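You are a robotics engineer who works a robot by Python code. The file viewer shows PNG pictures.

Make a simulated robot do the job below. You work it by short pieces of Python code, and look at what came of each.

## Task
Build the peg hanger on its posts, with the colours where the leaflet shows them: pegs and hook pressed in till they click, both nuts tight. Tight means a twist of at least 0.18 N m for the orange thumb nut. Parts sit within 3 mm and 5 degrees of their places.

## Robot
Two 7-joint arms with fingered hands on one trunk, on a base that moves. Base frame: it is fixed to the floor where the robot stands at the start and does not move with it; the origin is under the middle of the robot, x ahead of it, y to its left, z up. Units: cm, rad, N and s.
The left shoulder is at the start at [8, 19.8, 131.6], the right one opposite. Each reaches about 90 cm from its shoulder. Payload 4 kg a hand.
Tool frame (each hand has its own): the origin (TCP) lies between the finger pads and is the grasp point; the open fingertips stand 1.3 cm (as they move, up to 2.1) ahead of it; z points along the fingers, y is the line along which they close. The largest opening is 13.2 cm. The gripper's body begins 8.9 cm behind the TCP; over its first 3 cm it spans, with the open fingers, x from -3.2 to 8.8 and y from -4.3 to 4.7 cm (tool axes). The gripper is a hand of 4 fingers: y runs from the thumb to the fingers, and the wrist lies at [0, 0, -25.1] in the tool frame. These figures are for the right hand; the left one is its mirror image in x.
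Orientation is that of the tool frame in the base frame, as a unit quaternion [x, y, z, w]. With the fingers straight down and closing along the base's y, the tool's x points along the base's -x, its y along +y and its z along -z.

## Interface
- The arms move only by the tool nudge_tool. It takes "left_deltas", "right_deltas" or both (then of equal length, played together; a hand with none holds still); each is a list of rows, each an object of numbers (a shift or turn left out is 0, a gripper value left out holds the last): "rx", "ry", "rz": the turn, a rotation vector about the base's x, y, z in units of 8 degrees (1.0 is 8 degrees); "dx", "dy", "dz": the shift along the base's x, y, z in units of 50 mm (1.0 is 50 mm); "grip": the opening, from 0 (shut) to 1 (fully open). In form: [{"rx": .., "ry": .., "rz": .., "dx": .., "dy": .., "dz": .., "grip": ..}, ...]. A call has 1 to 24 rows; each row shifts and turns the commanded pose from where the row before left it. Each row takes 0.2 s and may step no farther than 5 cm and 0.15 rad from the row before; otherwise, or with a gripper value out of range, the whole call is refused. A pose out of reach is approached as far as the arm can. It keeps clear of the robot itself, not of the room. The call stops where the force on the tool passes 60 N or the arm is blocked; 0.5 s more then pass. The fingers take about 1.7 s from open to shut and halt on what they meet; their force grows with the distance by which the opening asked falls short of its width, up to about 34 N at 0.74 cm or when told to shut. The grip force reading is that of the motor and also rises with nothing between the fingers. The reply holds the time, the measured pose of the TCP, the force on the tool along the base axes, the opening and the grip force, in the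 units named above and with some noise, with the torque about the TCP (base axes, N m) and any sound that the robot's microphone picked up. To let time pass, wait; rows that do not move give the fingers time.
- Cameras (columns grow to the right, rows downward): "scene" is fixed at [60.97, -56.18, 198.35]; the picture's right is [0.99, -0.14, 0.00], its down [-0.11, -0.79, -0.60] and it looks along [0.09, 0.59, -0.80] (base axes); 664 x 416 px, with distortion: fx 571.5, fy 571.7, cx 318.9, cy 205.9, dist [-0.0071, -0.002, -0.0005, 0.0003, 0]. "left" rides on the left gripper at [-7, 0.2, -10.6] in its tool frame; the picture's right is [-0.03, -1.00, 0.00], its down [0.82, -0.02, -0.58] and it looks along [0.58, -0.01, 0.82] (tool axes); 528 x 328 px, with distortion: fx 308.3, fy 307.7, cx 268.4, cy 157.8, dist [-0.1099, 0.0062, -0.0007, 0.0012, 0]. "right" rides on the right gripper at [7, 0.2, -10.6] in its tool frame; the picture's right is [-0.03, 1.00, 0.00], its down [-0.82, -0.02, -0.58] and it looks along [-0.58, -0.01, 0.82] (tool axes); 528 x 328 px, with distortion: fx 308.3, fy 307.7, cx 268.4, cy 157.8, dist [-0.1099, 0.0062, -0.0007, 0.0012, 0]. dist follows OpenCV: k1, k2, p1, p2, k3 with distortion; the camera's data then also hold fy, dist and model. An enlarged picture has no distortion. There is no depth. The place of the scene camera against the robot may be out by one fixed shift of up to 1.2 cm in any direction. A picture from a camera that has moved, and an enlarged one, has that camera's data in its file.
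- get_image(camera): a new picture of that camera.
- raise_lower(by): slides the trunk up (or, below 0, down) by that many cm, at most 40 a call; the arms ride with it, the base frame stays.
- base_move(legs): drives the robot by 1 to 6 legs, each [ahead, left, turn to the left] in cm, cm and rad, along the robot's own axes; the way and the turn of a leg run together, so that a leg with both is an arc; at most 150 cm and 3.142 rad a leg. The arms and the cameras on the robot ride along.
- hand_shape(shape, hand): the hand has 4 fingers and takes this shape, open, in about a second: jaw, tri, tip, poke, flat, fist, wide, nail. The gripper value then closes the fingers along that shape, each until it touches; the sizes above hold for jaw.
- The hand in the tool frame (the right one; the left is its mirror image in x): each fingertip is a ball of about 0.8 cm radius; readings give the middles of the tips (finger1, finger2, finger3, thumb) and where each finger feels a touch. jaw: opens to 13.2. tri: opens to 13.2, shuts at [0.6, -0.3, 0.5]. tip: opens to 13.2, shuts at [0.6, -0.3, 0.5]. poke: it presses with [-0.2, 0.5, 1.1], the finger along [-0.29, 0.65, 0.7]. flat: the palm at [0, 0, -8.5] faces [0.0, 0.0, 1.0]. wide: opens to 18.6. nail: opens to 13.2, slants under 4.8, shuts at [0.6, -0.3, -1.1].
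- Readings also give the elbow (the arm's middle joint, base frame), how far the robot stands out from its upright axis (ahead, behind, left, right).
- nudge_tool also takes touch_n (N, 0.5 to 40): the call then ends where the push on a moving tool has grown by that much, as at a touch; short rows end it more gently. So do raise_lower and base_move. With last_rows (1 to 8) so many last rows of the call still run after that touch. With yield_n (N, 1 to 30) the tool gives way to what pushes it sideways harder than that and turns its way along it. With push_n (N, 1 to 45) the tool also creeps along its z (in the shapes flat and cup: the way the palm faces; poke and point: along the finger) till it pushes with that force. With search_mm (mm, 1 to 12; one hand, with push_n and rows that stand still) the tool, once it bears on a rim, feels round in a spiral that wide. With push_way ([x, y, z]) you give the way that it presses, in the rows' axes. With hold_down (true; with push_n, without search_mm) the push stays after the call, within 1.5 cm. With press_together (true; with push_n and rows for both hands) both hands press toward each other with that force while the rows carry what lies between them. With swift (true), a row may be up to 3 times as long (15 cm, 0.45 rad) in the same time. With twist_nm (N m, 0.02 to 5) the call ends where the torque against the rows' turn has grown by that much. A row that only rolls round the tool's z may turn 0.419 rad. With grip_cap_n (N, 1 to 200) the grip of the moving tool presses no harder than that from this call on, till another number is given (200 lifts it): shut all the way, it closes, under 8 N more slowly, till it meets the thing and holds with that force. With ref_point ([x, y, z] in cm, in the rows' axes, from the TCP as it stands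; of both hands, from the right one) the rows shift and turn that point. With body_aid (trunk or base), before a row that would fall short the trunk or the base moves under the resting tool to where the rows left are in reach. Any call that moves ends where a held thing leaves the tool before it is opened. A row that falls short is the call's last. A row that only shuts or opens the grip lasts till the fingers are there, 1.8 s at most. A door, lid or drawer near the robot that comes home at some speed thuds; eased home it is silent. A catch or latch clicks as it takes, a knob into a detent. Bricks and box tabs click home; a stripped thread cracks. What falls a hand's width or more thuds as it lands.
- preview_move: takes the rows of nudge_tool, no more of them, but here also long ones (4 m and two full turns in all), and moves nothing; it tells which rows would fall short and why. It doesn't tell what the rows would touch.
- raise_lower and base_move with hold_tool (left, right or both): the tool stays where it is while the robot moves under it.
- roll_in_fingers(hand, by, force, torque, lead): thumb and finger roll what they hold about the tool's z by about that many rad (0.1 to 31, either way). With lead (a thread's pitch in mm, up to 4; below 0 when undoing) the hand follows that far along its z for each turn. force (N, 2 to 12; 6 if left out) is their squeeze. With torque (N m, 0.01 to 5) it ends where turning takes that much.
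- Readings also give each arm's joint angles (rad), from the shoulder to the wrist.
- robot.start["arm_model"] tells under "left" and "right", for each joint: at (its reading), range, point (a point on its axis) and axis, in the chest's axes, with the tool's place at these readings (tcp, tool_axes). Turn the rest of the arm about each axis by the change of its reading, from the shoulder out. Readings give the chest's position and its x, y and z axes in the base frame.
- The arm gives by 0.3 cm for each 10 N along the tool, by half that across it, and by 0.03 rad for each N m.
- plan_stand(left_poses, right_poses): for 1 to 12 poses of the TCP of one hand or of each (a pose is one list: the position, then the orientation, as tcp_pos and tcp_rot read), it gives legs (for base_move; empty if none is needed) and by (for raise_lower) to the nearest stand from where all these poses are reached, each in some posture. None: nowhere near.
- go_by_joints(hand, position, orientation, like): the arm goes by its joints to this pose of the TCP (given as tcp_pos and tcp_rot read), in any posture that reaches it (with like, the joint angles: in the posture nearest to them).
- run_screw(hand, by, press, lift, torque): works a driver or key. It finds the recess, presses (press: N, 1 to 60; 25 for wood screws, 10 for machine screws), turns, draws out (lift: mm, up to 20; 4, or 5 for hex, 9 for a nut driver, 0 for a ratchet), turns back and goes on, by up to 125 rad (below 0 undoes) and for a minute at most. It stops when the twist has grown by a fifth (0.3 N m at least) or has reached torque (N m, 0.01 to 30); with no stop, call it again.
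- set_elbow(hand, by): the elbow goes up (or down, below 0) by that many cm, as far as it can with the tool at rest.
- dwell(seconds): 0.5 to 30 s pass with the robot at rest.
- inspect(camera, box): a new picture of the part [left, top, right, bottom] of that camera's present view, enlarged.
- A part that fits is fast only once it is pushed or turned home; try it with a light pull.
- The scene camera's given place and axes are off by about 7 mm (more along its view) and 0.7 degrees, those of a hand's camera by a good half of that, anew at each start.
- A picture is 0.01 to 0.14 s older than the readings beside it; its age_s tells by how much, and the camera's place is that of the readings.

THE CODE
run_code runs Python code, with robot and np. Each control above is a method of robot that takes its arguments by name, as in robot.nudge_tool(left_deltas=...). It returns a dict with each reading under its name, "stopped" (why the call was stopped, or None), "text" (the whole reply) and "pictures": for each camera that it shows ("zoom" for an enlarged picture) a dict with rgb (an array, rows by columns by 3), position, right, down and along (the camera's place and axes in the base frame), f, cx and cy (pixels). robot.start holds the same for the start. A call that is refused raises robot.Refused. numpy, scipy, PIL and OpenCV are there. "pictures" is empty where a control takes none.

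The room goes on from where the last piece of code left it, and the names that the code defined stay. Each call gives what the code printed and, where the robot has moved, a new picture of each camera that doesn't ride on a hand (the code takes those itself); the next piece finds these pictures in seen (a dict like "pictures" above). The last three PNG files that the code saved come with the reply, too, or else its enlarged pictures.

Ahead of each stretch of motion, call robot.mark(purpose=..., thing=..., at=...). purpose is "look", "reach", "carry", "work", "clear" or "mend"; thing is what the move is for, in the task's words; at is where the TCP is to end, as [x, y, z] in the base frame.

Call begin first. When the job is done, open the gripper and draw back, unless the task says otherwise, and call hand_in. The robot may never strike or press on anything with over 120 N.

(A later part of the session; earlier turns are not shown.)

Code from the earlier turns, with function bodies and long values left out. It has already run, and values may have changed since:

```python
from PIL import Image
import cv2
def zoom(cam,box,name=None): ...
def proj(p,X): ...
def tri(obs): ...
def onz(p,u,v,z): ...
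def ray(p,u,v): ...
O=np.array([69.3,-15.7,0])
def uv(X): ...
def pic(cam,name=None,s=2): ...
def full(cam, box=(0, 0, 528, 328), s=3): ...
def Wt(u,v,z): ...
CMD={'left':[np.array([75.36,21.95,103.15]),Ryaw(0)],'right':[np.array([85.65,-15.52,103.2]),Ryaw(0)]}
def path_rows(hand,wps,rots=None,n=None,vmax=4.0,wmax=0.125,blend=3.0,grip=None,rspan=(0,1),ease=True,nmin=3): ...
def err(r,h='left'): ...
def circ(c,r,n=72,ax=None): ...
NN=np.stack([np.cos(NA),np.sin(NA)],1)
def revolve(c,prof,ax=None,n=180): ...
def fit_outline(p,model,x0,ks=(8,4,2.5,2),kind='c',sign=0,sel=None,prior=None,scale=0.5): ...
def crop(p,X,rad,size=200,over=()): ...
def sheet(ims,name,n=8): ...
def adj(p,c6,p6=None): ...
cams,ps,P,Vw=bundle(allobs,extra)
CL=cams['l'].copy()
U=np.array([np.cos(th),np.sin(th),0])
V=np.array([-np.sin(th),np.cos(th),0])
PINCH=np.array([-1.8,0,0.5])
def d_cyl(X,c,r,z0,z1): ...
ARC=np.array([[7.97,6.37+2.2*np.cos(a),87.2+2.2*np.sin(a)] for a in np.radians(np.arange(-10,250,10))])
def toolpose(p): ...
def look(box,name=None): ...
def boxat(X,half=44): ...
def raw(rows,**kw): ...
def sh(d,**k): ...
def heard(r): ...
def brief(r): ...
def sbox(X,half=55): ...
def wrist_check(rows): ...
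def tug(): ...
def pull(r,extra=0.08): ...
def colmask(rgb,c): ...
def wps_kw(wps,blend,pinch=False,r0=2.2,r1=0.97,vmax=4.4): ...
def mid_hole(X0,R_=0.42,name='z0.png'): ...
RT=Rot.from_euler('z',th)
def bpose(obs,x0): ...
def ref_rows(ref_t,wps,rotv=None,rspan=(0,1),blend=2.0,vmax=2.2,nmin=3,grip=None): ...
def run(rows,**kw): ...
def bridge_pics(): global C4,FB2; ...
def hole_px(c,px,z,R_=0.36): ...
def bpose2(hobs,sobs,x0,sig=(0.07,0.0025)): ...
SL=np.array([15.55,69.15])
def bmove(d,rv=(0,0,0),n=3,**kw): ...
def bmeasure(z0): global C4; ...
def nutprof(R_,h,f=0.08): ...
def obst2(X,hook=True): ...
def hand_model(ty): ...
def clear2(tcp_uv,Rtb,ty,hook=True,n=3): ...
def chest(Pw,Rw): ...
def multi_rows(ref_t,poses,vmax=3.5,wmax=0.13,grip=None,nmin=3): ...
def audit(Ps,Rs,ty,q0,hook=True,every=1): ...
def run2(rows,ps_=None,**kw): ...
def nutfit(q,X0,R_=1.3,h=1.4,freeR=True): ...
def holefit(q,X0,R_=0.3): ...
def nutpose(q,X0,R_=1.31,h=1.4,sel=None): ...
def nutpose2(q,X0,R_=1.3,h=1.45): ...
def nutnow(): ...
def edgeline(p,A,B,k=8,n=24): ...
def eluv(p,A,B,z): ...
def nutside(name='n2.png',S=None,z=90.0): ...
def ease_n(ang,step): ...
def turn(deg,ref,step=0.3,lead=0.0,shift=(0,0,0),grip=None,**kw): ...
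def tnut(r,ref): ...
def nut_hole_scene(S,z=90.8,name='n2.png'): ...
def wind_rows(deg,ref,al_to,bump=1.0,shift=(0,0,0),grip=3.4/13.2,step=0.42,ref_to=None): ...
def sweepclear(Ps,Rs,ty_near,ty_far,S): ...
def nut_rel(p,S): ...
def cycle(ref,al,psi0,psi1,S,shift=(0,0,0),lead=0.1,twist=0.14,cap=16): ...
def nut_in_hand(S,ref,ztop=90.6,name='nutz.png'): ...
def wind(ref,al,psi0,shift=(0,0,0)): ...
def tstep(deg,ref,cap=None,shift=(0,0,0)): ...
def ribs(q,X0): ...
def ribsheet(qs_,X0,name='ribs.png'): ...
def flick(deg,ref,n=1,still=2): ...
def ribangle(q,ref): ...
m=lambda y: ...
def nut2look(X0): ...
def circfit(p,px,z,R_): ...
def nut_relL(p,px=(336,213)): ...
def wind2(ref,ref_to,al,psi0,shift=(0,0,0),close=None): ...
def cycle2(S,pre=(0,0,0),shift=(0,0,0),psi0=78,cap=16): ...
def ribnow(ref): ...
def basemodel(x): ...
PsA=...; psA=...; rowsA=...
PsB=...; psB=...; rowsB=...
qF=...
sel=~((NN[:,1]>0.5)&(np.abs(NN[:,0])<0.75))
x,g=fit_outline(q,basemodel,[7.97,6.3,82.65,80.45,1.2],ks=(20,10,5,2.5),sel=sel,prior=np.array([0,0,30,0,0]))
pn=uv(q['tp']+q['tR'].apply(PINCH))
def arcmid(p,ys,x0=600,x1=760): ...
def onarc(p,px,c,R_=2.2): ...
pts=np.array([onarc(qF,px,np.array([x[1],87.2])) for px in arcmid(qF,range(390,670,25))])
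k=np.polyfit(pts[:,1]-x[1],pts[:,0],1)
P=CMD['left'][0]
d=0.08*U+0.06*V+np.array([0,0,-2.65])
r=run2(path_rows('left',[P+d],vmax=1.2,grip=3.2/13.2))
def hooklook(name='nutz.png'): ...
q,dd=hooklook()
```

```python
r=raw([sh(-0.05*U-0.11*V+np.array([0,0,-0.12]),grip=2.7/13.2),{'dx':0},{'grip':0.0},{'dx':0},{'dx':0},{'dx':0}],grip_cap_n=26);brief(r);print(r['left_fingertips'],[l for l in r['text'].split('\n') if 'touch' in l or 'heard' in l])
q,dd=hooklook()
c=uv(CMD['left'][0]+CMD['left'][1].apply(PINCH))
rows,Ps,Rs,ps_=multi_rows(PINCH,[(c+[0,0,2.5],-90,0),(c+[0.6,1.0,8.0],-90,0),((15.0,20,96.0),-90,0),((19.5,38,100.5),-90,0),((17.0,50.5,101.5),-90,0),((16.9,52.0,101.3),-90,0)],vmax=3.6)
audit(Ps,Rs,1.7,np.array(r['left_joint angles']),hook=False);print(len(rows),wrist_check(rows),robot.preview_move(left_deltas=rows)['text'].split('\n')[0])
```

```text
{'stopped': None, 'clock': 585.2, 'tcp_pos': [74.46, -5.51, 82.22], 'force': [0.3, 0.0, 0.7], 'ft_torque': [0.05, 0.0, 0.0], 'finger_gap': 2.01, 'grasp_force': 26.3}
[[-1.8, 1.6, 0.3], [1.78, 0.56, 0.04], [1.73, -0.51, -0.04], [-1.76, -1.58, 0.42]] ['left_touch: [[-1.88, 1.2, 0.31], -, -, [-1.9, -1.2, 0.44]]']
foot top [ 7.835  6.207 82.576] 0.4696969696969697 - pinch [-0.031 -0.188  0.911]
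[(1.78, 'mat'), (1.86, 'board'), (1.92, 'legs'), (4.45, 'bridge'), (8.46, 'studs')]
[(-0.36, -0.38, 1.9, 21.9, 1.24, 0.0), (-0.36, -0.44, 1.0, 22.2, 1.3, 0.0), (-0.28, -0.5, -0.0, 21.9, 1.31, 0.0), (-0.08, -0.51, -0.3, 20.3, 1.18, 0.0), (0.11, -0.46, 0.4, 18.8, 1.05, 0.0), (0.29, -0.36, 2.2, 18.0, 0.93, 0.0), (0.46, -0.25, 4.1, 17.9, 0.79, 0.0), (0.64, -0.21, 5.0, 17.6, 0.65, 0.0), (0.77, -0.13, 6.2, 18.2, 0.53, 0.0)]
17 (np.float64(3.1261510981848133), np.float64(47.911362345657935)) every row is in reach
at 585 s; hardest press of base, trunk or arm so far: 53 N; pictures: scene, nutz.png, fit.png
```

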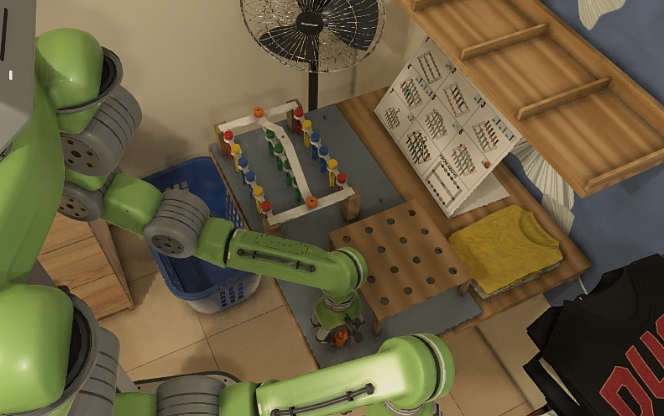

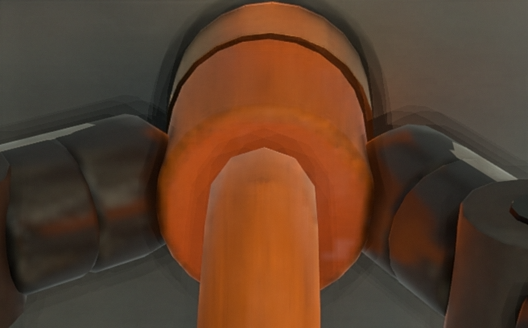

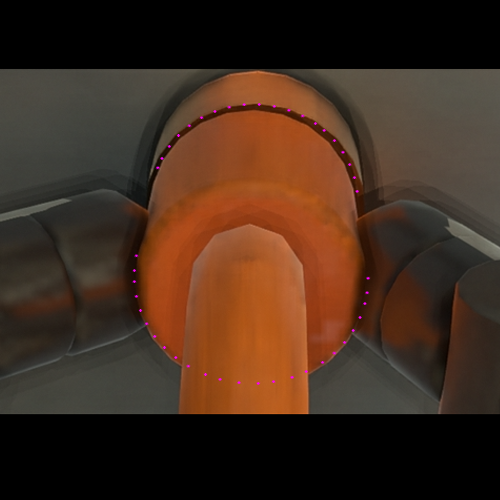

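```python
robot.mark(purpose='carry',thing='hook',at=[float(x) for x in Wt(15.58,54.5,98.0)])
P=CMD['left'][0]
r=run2(path_rows('left',[P+[0,0,3.5]],vmax=0.8),touch_n=10);brief(r);print([l for l in r['text'].split('\n') if 'touch' in l or 'heard' in l])
def rlook(X,half=55,name='right_now.png'):
    pr=adj(pic('right'),cams['r']);c=proj(pr,X);x_=(c-[pr['cx'],pr['cy']])/pr['f'];c=np.array([pr['cx'],pr['cy']])+x_*(1-0.1099*(x_@x_))*pr['f'];hy=half*328/528
    a_=int(np.clip(c[0]-half,0,528-2*half));b_=int(np.clip(c[1]-hy,0,328-2*hy));return adj(zoom('right',[a_,b_,a_+2*half,int(b_+2*hy)],name),cams['r'])
hr2=rlook(Wt(7.9,6.3,83.0),44);hs2=adj(zoom('scene',sbox(Wt(7.9,6.3,83.5),55),'n2.png'),cams['s'])
q,dd=hooklook()
```

```text
{'stopped': None, 'clock': 587.2, 'tcp_pos': [74.41, -5.35, 85.71], 'force': [-0.9, 0.2, 0.7], 'ft_torque': [0.0, -0.03, 0.02], 'finger_gap': 1.98, 'grasp_force': 25.7}
['left_touch: [[-1.9, 1.23, 0.26], -, -, [-1.91, -1.23, 0.36]]']
foot top [ 7.952  6.219 86.004] 0.7424242424242424 - pinch [-0.019 -0.083  0.771]
at 587 s; hardest press of base, trunk or arm so far: 53 N; pictures: scene, n2.png, nutz.png, fit.png
```

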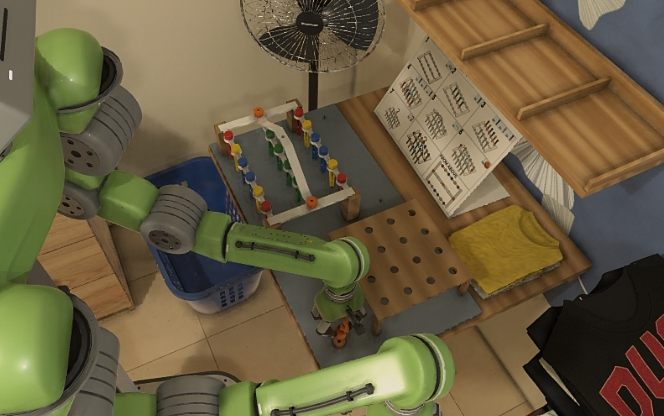

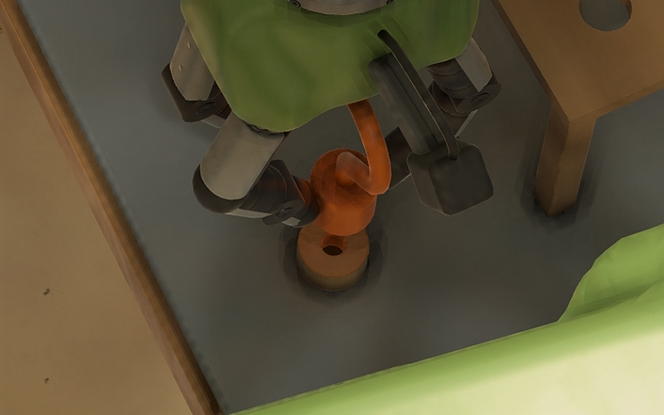

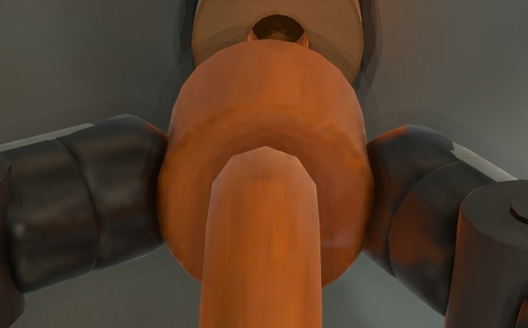

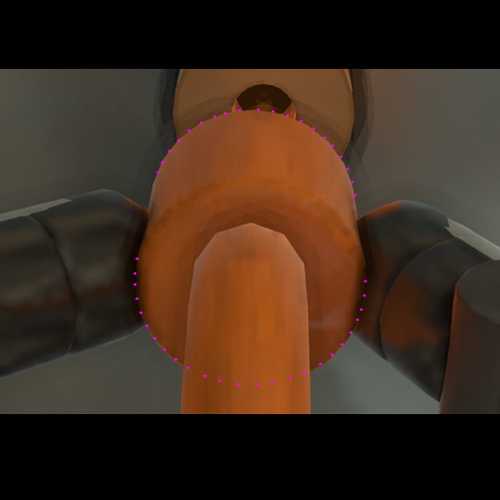

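View /tmp/right_now.png

```text
The path /tmp/right_now.png does not exist. Please provide a valid path.
```

```python
Image.fromarray(cv2.resize(hr2['rgb'],None,fx=2,fy=2,interpolation=cv2.INTER_CUBIC)).save('right_now.png')
qL=look([180,40,350,146],'nutz.png')
HOOKREF=(q,dd)
c=uv(CMD['left'][0]+CMD['left'][1].apply(PINCH));print(c)
```

```text
[ 8.03  6.32 85.33]
at 587 s; hardest press of base, trunk or arm so far: 53 N; pictures: right_now.png, nutz.png
```

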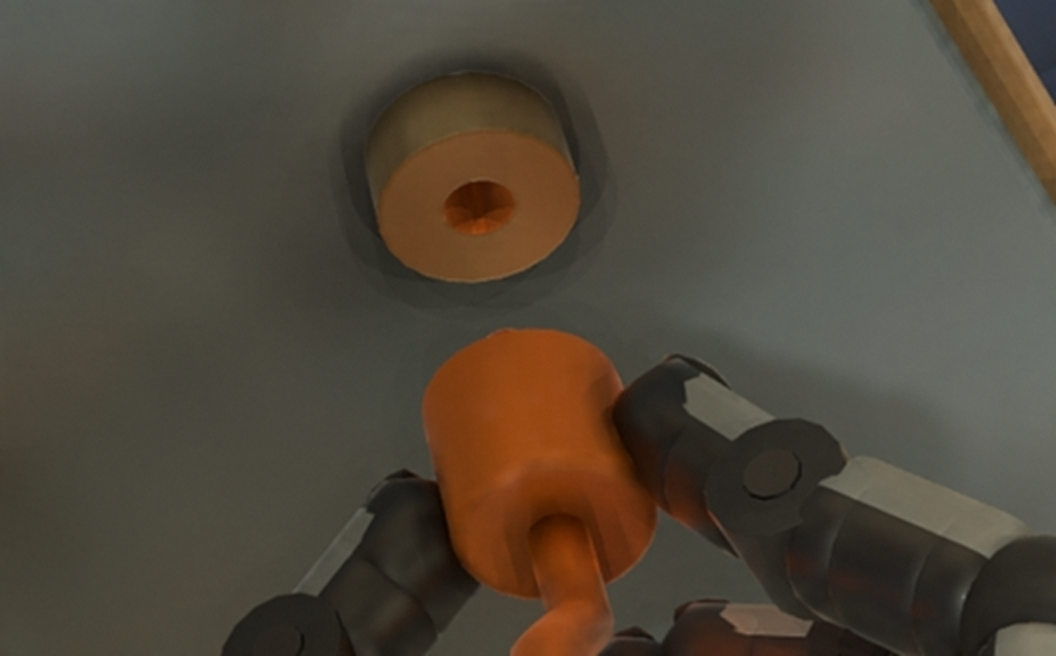

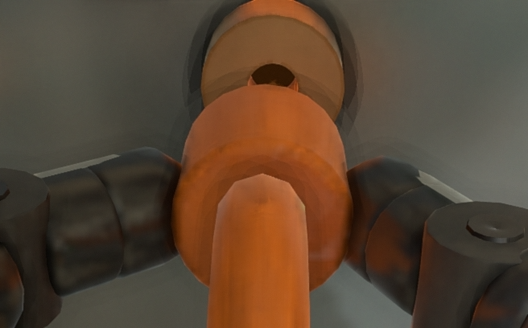

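```python
rows,Ps,Rs,ps_=multi_rows(PINCH,[(c+[0.8,1.2,5.0],-90,0),((15.0,20,96.0),-90,0),((19.0,38,100.6),-90,0),((16.3,50.5,101.6),-90,0),((15.6,52.75,101.5),-90,0)],vmax=3.6)
audit(Ps,Rs,1.7,np.array(r['left_joint angles']),hook=False);print(len(rows),wrist_check(rows))
r=run2(rows,ps_);brief(r);print(err(r),r['left_joint angles'],[l for l in r['text'].split('\n') if 'touch' in l or 'heard' in l])
qH=look([180,30,350,136],'studz.png')
q,dd=hooklook()
hs3=adj(zoom('scene',sbox(Wt(15.55,52.7,98),55),'n2.png'),cams['s'])
Image.fromarray(cv2.resize(qH['rgb'],None,fx=2,fy=2,interpolation=cv2.INTER_CUBIC)).save('studz.png')
```

```text
[(2.68, 'board'), (2.97, 'legs'), (4.6, 'bridge'), (5.28, 'mat'), (8.5, 'studs')]
[(-0.36, -0.43, 1.2, 22.2, 1.29, 0.0), (-0.33, -0.48, 0.5, 22.2, 1.33, 0.0), (-0.18, -0.51, -0.3, 21.2, 1.25, 0.0), (0.02, -0.48, -0.1, 19.5, 1.11, 0.0), (0.21, -0.42, 1.0, 18.2, 0.99, 0.0), (0.39, -0.32, 2.9, 17.7, 0.86, 0.0), (0.57, -0.24, 4.4, 17.6, 0.72, 0.0), (0.74, -0.19, 5.5, 17.6, 0.57, 0.0), (0.82, -0.15, 6.1, 17.9, 0.49, 0.0)]
16 (np.float64(2.927851177817729), np.float64(45.94403847295325))
{'stopped': None, 'clock': 591.5, 'tcp_pos': [67.29, 41.11, 101.91], 'force': [0.4, 0.3, 0.5], 'ft_torque': [0.02, 0.0, -0.03], 'finger_gap': 1.98, 'grasp_force': 26.0}
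(array([-0.188,  0.102, -0.09 ]), array([ 0.025, -0.16 , -0.714])) [0.831, -0.175, 1.583, 0.511, 0.967, -2.471, 0.428] ['left_touch: [[-1.94, 1.25, 0.3], -, -, [-1.91, -1.25, 0.44]]']
foot top [ 15.344  52.739 101.948] 0.8181818181818182 - pinch [ 0.004 -0.096  0.739]
at 592 s; hardest press of base, trunk or arm so far: 53 N; pictures: scene, fit.png, n2.png, studz.png
```

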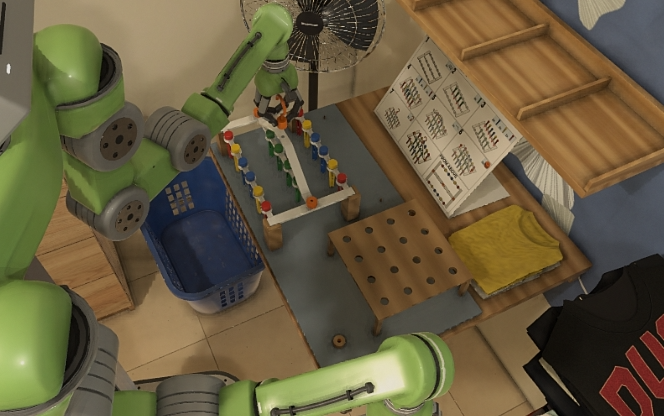

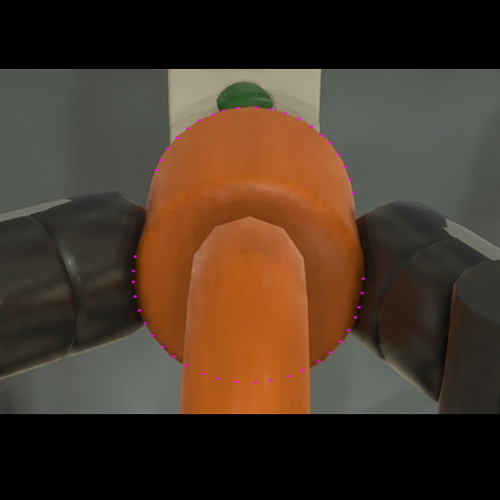

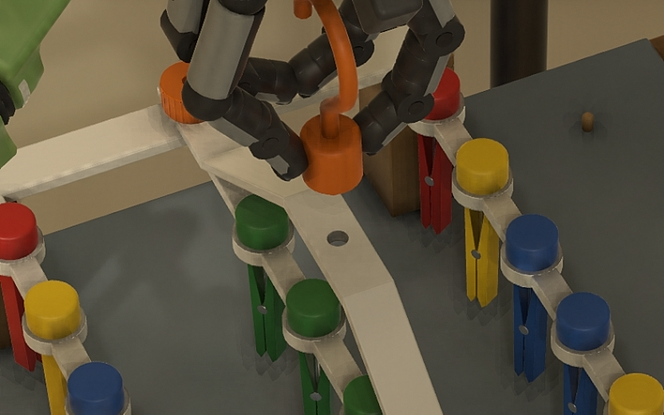

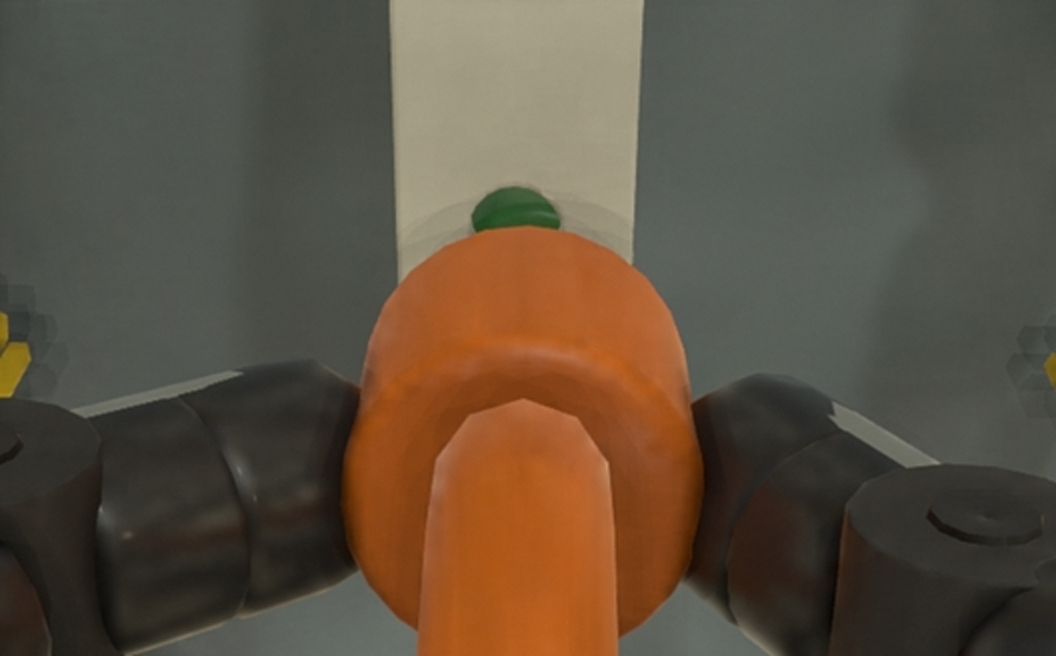

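```python
selU=NN[:,1]<-0.1
X0=onz(qH,258.2,114.5,96.05);mh=lambda x:circ(np.array([x[0],x[1],96.05]),x[2],180)
y,g=fit_outline(qH,mh,[X0[0],X0[1],0.43],ks=(5,3,2),sel=selU);Hh=np.array([y[0],y[1],96.05]);print('hole hand',uv(Hh),y[2],g)
h_h=proj(qH,Hh);h_sc,rr_,g=circfit(hs3,(338,238.5),96.05,0.43);print(h_sc,rr_,g)
pn=q['tp']+q['tR'].apply(PINCH);ft=Wt(*(uv(pn)+dd))
def tiltmodel(x):
    a=np.array([x[2],x[3],1.]);a/=np.linalg.norm(a);return revolve(np.array([x[0],x[1],ft[2]]),[(1.08,0),(1.2,-0.12),(1.2,-2.1),(1.1,-2.2)],a)
selS=np.abs(NN[:,1])>0.55
y,g=fit_outline(hs3,lambda x:tiltmodel([x[0],x[1],0,0]),[ft[0],ft[1]],ks=(10,5,3,2));ft_s=np.array([y[0],y[1],ft[2]]);print('foot scene',uv(ft_s),g,'hand',uv(ft))
hc_=dict(hs3);hc_['position']=hs3['position']+(ft-ft_s);Hx,res=tri([(qH,*h_h),(hc_,*h_sc)]);print('hole',uv(Hx),res,'hole-foot top',uv(O+Hx-ft))
# direction of the bow in the hand camera and of the bridge
qF=adj(full('left',(180,0,350,328),3),CL);Image.fromarray(qF['rgb']).save('left_now.png')
stem=[ft+[0,0,k] for k in (0,1.0,2.0)]
arc=np.array([Wt(uv(ft)[0],uv(ft)[1]+a[1]-6.37,ft[2]+a[2]-82.6) for a in ARC])
im=crop(hc_,ft+[0,0,1.5],5.5,700,[tiltmodel([ft[0],ft[1],0,0]),np.array(stem),arc[:28],circ(Hx,0.43,180)]);sheet([im],'fit.png')
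```

```text
hole hand [15.533 52.859 96.05 ] 0.41490433095791285 0.9523809523809523
[337.259 238.017] 0.4196706442741139 1.0
foot scene [ 15.632  52.894 101.948] 0.9222222222222223 hand [ 15.344  52.739 101.948]
hole [15.517 52.961 95.786] [0.03 0.03] hole-foot top [ 0.173  0.223 -6.161]
at 592 s; hardest press of base, trunk or arm so far: 53 N; pictures: left_now.png, fit.png
```

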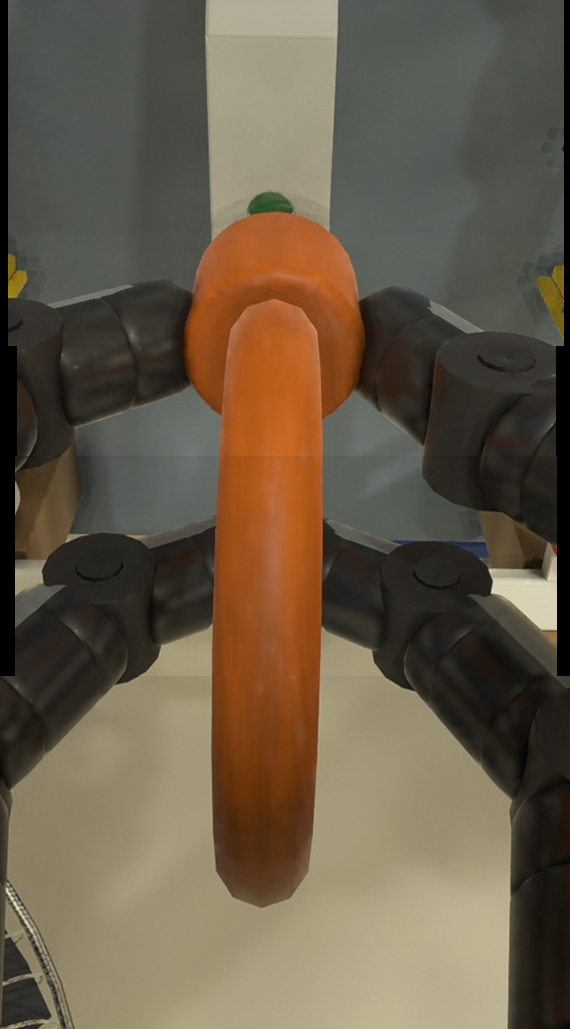

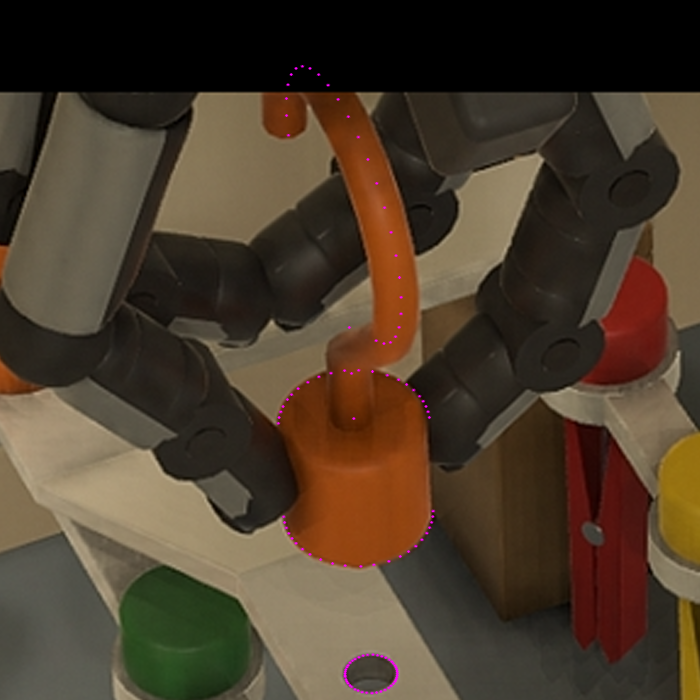

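```python
P=CMD['left'][0];d=0.18*U+0.17*V+np.array([0,0,-2.55])
r=run2(path_rows('left',[P+d*[1,1,0.5],P+d],vmax=1.0,blend=0.8));brief(r)
def feats(p):
    """bridge edges (u) and the crease toward the camera (v), in that picture's own frame"""
    out=[]
    for du in (-1.12,1.12):
        A=proj(p,Wt(15.53+du,50.2,96.0));B=proj(p,Wt(15.53+du,51.4,96.0));E=np.array([uv(onz(p,*e,96.0)) for e in edgeline(p,A,B,k=22)]);out.append(np.median(E[:,0]))
    A=proj(p,Wt(14.8,49.75,96.05));B=proj(p,Wt(16.2,49.75,96.05));E=np.array([uv(onz(p,*e,96.05)) for e in edgeline(p,A,B,k=26)]);out.append(np.median(E[:,1]))
    return np.round(out,3)
qF2=adj(full('left',(180,0,350,110),3),CL);Image.fromarray(qF2['rgb']).save('left_now.png')
f0,f1=feats(qF),feats(qF2);print(f0,f1)
q2,dd2=hooklook();pn2=q2['tp']+q2['tR'].apply(PINCH);ft2=Wt(*(uv(pn2)+dd))
hs4=adj(zoom('scene',sbox(Wt(15.55,52.7,98),55),'n2.png'),cams['s']);hs4['position']=hc_['position']
y,g=fit_outline(hs4,lambda x:revolve(np.array([x[0],x[1],ft2[2]]),[(1.08,0),(1.2,-0.12),(1.2,-2.1),(1.1,-2.2)]),[ft2[0],ft2[1]],ks=(10,5,3,2));print('scene: hole - foot',uv(O+Hx-np.array([y[0],y[1],ft2[2]])),g)
print('hand: hole - foot',uv(O+Hx-ft2)+[(f1[:2]-f0[:2]).mean(),f1[2]-f0[2],0],'widths',f0[1]-f0[0],f1[1]-f1[0])
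```

```text
{'stopped': None, 'clock': 592.8, 'tcp_pos': [67.57, 41.28, 99.29], 'force': [0.3, -0.6, -0.8], 'ft_torque': [0.03, -0.03, 0.01], 'finger_gap': 1.98, 'grasp_force': 26.4}
[14.44  16.627 49.865] [14.552 16.754 49.939]
foot top [15.747 52.854 99.539] 0.8939393939393939 - pinch [ 0.006 -0.113  0.757]
scene: hole - foot [-0.052  0.254 -3.734] 0.9333333333333333
hand: hole - foot [-0.107  0.165 -3.734] widths 2.1869999999999994 2.2020000000000017
at 593 s; hardest press of base, trunk or arm so far: 53 N; pictures: scene, nutz.png, fit.png, n2.png
```

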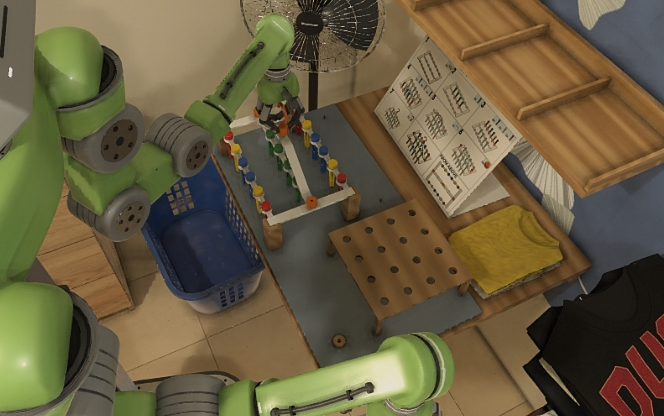

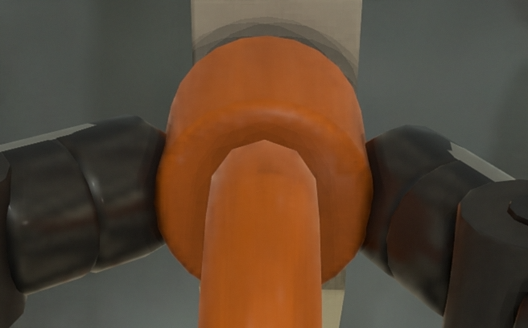

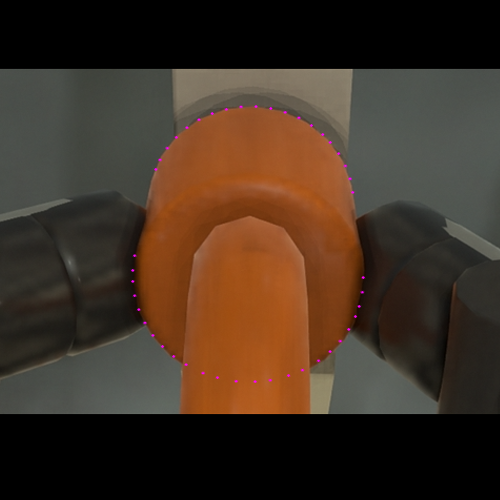

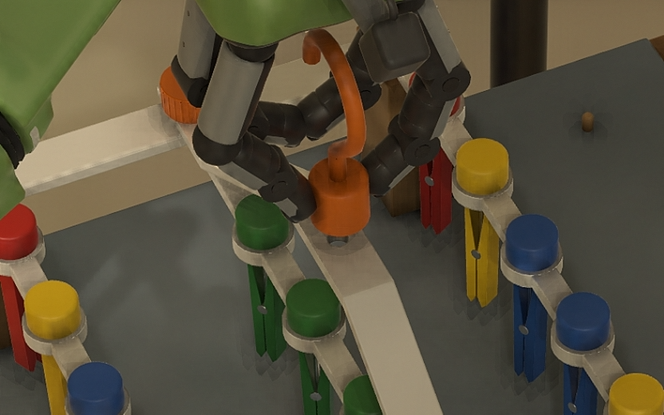

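```python
def hookoff():
    qF2=adj(full('left',(180,0,350,110),3),CL);f1=feats(qF2);tp,tR=toolpose(pic('left'));ft2=Wt(*(uv(tp+tR.apply(PINCH))+dd))
    hs4=adj(zoom('scene',sbox(Wt(15.55,52.7,98),55),'n2.png'),cams['s']);hs4['position']=hc_['position']
    y,g=fit_outline(hs4,lambda x:revolve(np.array([x[0],x[1],ft2[2]]),[(1.08,0),(1.2,-0.12),(1.2,-2.1),(1.1,-2.2)]),[ft2[0],ft2[1]],ks=(10,5,3,2));fs=np.array([y[0],y[1],ft2[2]])
    o=uv(O+Hx-ft2)+[(f1[:2]-f0[:2]).mean(),f1[2]-f0[2],0];print('scene',uv(O+Hx-fs),round(g,2),'hand',o,'width',round(f1[1]-f1[0],3))
    # height from the scene picture if the foot were on the hole's line
    w=uv(fs)-uv(hs4['position']);w=w[:2]/-w[2];e=uv(O+fs-Hx)[:2]+o[:2];print('foot top over bridge',round(float(ft2[2]+e@w/(w@w)-Hx[2]),2));return o
r=run2([sh(-0.05*U+0.09*V+np.array([0,0,-0.1])),sh(-0.03*U+0.07*V+np.array([0,0,-0.15]))]);brief(r);o=hookoff()
```

```text
{'stopped': None, 'clock': 593.4, 'tcp_pos': [67.47, 41.33, 99.1], 'force': [0.1, -0.7, -0.1], 'ft_torque': [-0.02, 0.02, -0.05], 'finger_gap': 1.98, 'grasp_force': 26.1}
scene [-0.008  0.098 -3.493] 0.94 hand [-0.06   0.036 -3.493] width 2.196
foot top over bridge 3.41
at 593 s; hardest press of base, trunk or arm so far: 53 N; pictures: scene, n2.png
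```

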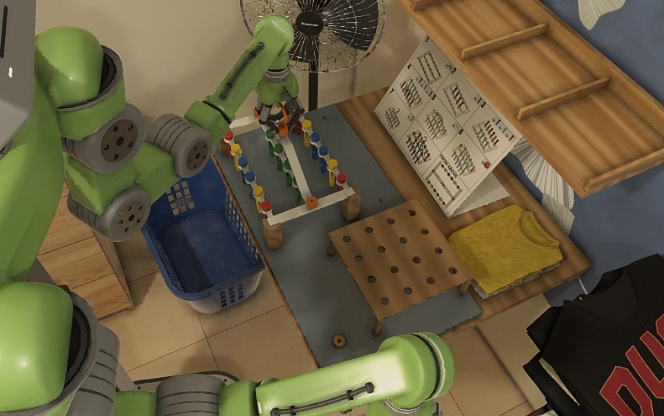

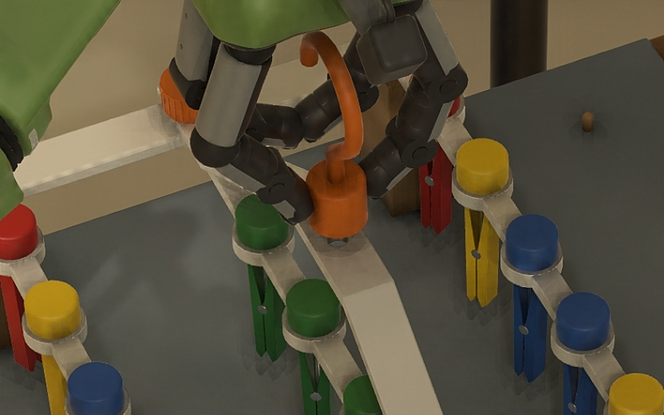

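```python
robot.mark(purpose='work',thing='hook',at=[float(x) for x in CMD['left'][0]-[0,0,1.3]])
rows=[sh(-0.03*U+0.03*V+np.array([0,0,-0.1]))]+[sh([0,0,-0.13]) for i in range(10)]
r=run2(rows,touch_n=4);brief(r);print([l for l in r['text'].split('\n') if 'touch' in l or 'heard' in l]);o=hookoff()
```

```text
['heard: snap']
STOP stopped in row 11 (left hand): the force on the tool changed by as much as was asked; the commanded pose now lies on the row's line, as far along as the tool got
{'stopped': "stopped in row 11 (left hand): the force on the tool changed by as much as was asked; the commanded pose now lies on the row's line, as far along as the tool got", 'clock': 596.5, 'tcp_pos': [67.39, 41.45, 97.75], 'force': [0.4, 0.3, -1.0], 'ft_torque': [0.02, 0.01, -0.02], 'finger_gap': 1.97, 'grasp_force': 25.5}
['left_touch: [[-1.8, 1.12, 0.43], -, -, [-1.93, -1.2, 0.45]]', 'heard: snap']
scene [ 0.023  0.067 -2.24 ] 0.92 hand [-0.006  0.017 -2.24 ] width 2.194
foot top over bridge 2.18
at 596 s; hardest press of base, trunk or arm so far: 53 N; pictures: scene, n2.png
```

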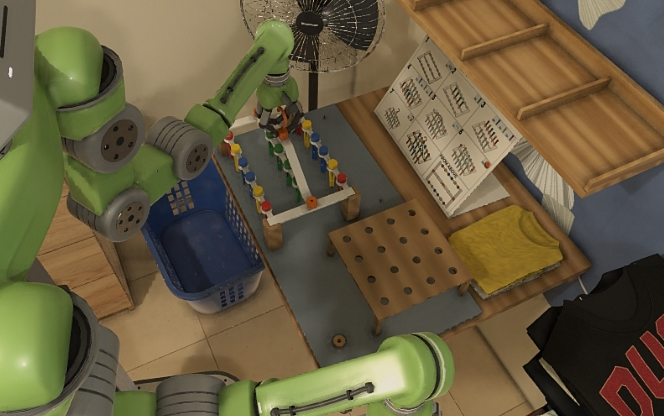

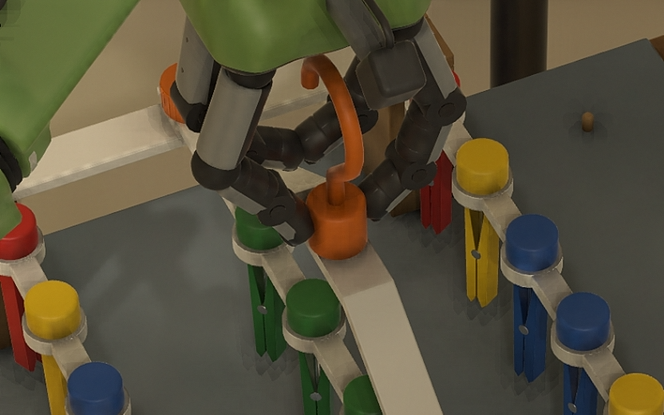

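```python
r=raw([sh([0,0,0.09]),sh([0,0,0.09]),{'dx':0},{'dx':0},{'dx':0}]);brief(r);print(heard(r))
hs5=adj(zoom('scene',sbox(Wt(15.55,52.7,98),55),'n2.png'),cams['s']);o=hookoff()
```

```text
{'stopped': None, 'clock': 598.0, 'tcp_pos': [67.39, 41.45, 97.77], 'force': [-0.1, 0.0, -2.2], 'ft_torque': [0.01, 0.01, 0.01], 'finger_gap': 1.97, 'grasp_force': 25.7}
[]
scene [ 0.029  0.083 -2.256] 0.91 hand [-0.012  0.01  -2.256] width 2.194
foot top over bridge 2.17
at 598 s; hardest press of base, trunk or arm so far: 53 N; pictures: scene, n2.png
```

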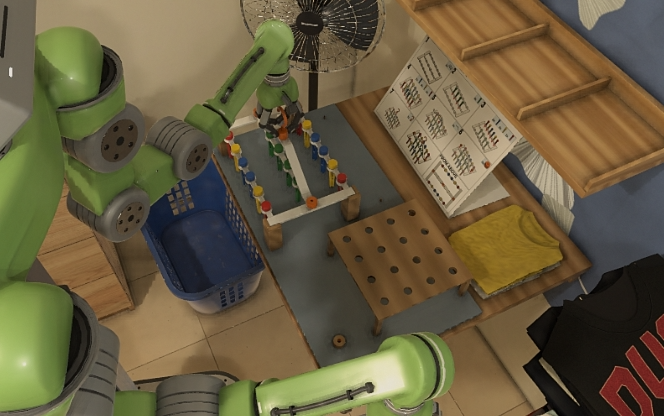

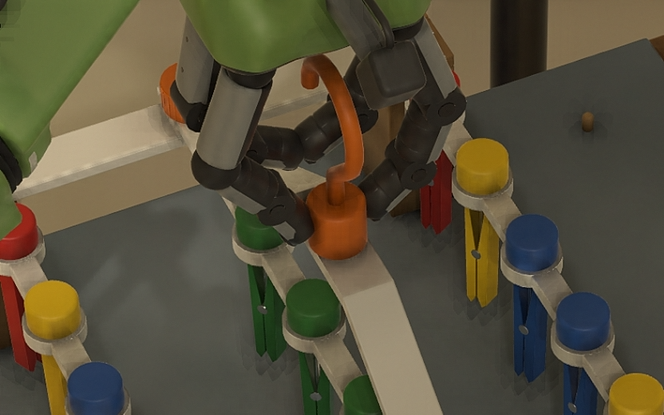

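```python
c=uv(CMD['left'][0]+CMD['left'][1].apply(PINCH));print(c)
first=[sh([0,0,-0.15]),{'grip':5.0/13.2}]
keep=CMD['left'][0].copy();CMD['left'][0]=keep-[0,0,0.15]
rows,Ps,Rs,ps_=multi_rows(PINCH,[(c+[0,-3,1.6],-90,0),(c+[0.3,-10,3.6],-90,0),((19.5,25,101.5),-90,0)],vmax=3.0,grip=5.0/13.2)
for w_,p_ in zip(rows,Ps[1:]):
    if uv(p_)[1]<41: w_['grip']=1.0
hookpts=np.vstack([[[15.55,52.8+a[1]-6.37,98.25+a[2]-82.6] for a in ARC],[[15.55,52.8,z] for z in np.arange(98.2,100.5,0.3)]])
cl=[]
for p_,R_ in zip(Ps,Rs):
    hs=hand_model(3.3);X=(RT.inv()*R_).apply(hs[:,:3])+uv(p_);cl.append(round(float(min((np.linalg.norm(X[:,None]-hookpts[None],axis=2).min(1)-0.35-hs[:,3]).min(),(d_cyl(X,[15.55,52.8],1.2,96,98.3)-hs[:,3]).min())),1))
print(cl,wrist_check(rows));audit(Ps,Rs,3.3,np.array(r['left_joint angles']),hook=False)
CMD['left'][0]=keep
robot.mark(purpose='clear',thing='hook',at=[float(x) for x in Ps[-1]])
if min(cl)>0.6:
    r=run2(first+rows,ps_,grip_cap_n=200);brief(r);print([l for l in r['text'].split('\n') if 'touch' in l or 'heard' in l or 'leant' in l])
    fin=adj(zoom('scene',[190,80,390,240],'n2.png'),cams['s'])
```

```text
[15.638 53.168 97.449]
[1.2, 1.3, 1.5, 2.4, 4.5, 7.5, 10.7, 14.1, 17.6, 19.8, 20.7] (np.float64(1.976830224838288), np.float64(45.75810165984679))
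[(1.56, 'bridge'), (6.8, 'mM2'), (7.32, 'mM3'), (7.64, 'mM1'), (8.18, 'rings')]
[(0.83, -0.17, 5.9, 17.6, 0.35, 0.0), (0.75, -0.26, 4.6, 16.7, 0.48, 0.0), (0.59, -0.37, 2.7, 16.3, 0.72, 0.0), (0.42, -0.39, 1.9, 17.1, 0.93, 0.0), (0.24, -0.31, 2.7, 18.4, 1.08, 0.0), (0.17, -0.24, 3.8, 19.0, 1.13, 0.0)]
{'stopped': None, 'clock': 601.9, 'tcp_pos': [79.69, 15.74, 102.01], 'force': [-0.3, 0.1, 0.3], 'ft_torque': [0.02, -0.01, -0.02], 'finger_gap': 13.1, 'grasp_force': 0.0}
[]
at 602 s; hardest press of base, trunk or arm so far: 53 N; pictures: scene, n2.png
```

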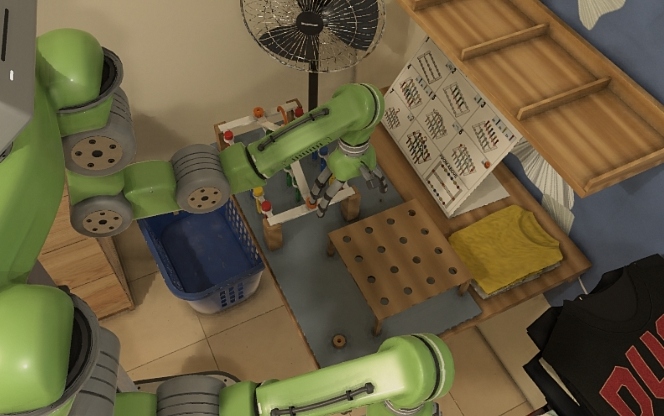

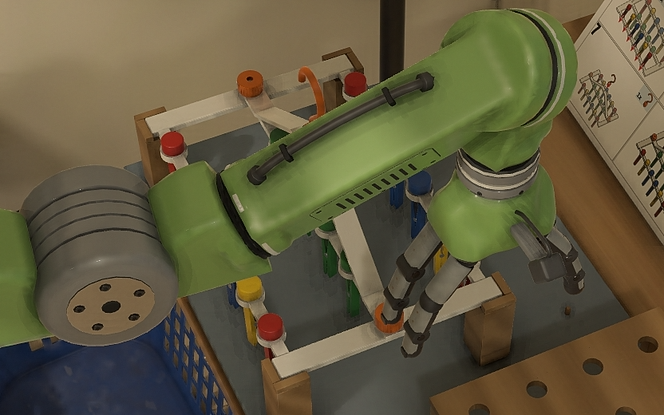

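```python
qZ=adj(full('left',(0,0,528,328),2),CL);Image.fromarray(np.ascontiguousarray(qZ['rgb'][::-1,::-1])).save('left_now.png')
print(proj(adj(pic('left'),CL),Wt(15.55,52.8,100)))
z1=adj(zoom('scene',sbox(Wt(15.55,58,99),55),'n2.png'),cams['s'])
arc=np.array([Wt(15.52,52.75+a[1]-6.37,98.25+a[2]-82.65) for a in ARC])
sheet([crop(z1,Wt(15.55,54,103),5,600,[arc[:28]])],'fit.png')
```

```text
[297.342 359.047]
at 602 s; hardest press of base, trunk or arm so far: 53 N; pictures: left_now.png, n2.png, fit.png
```

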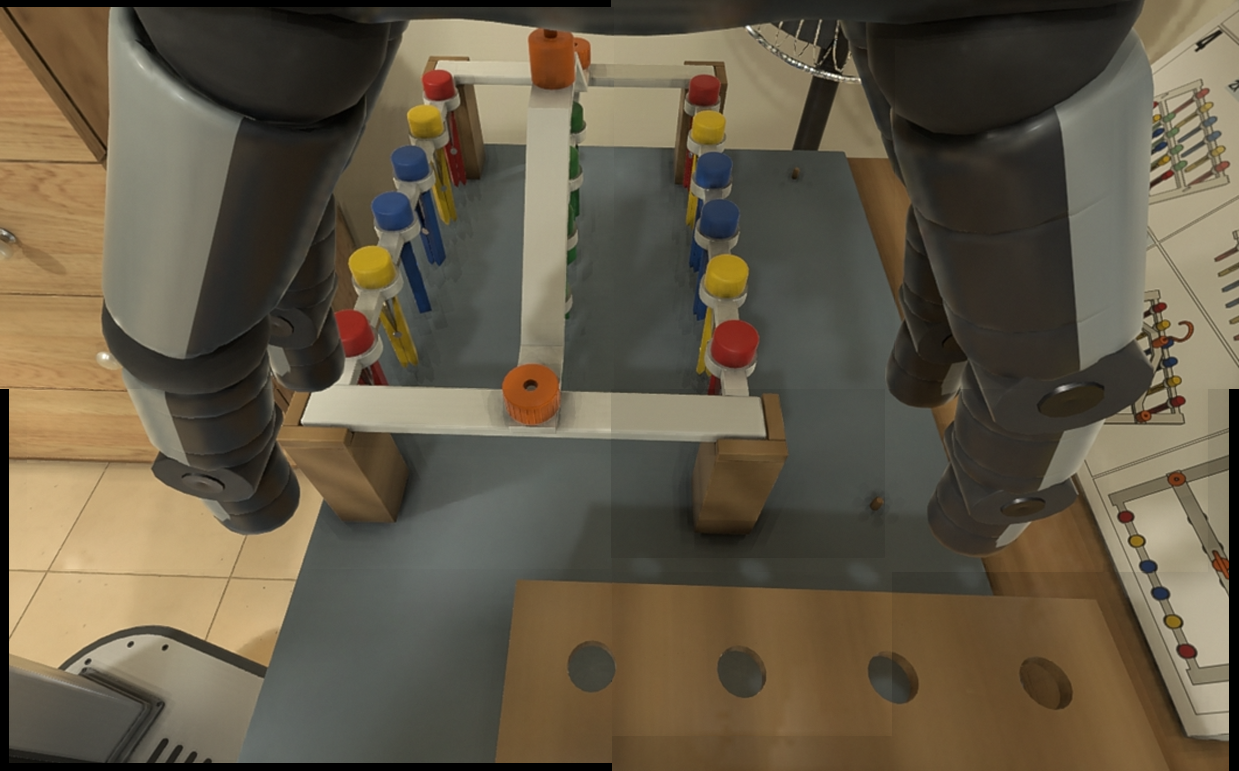

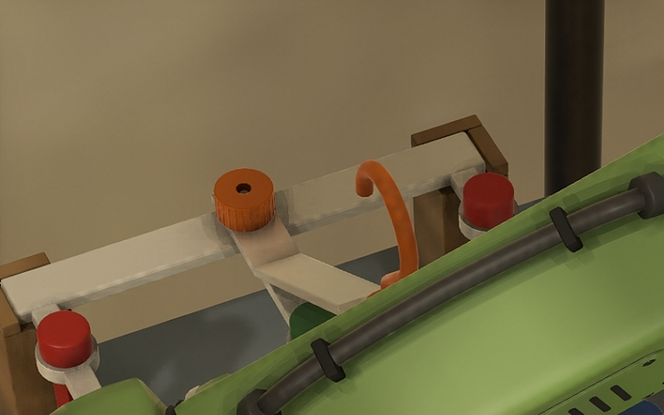

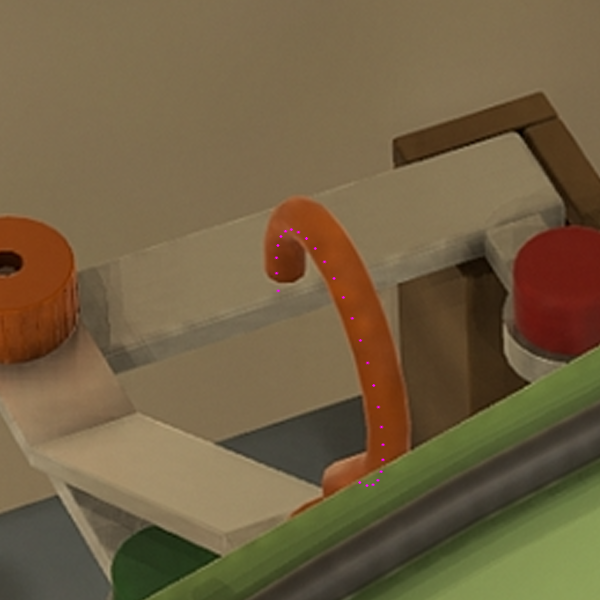

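Request:
hand_in()

```text
Handed in.
```

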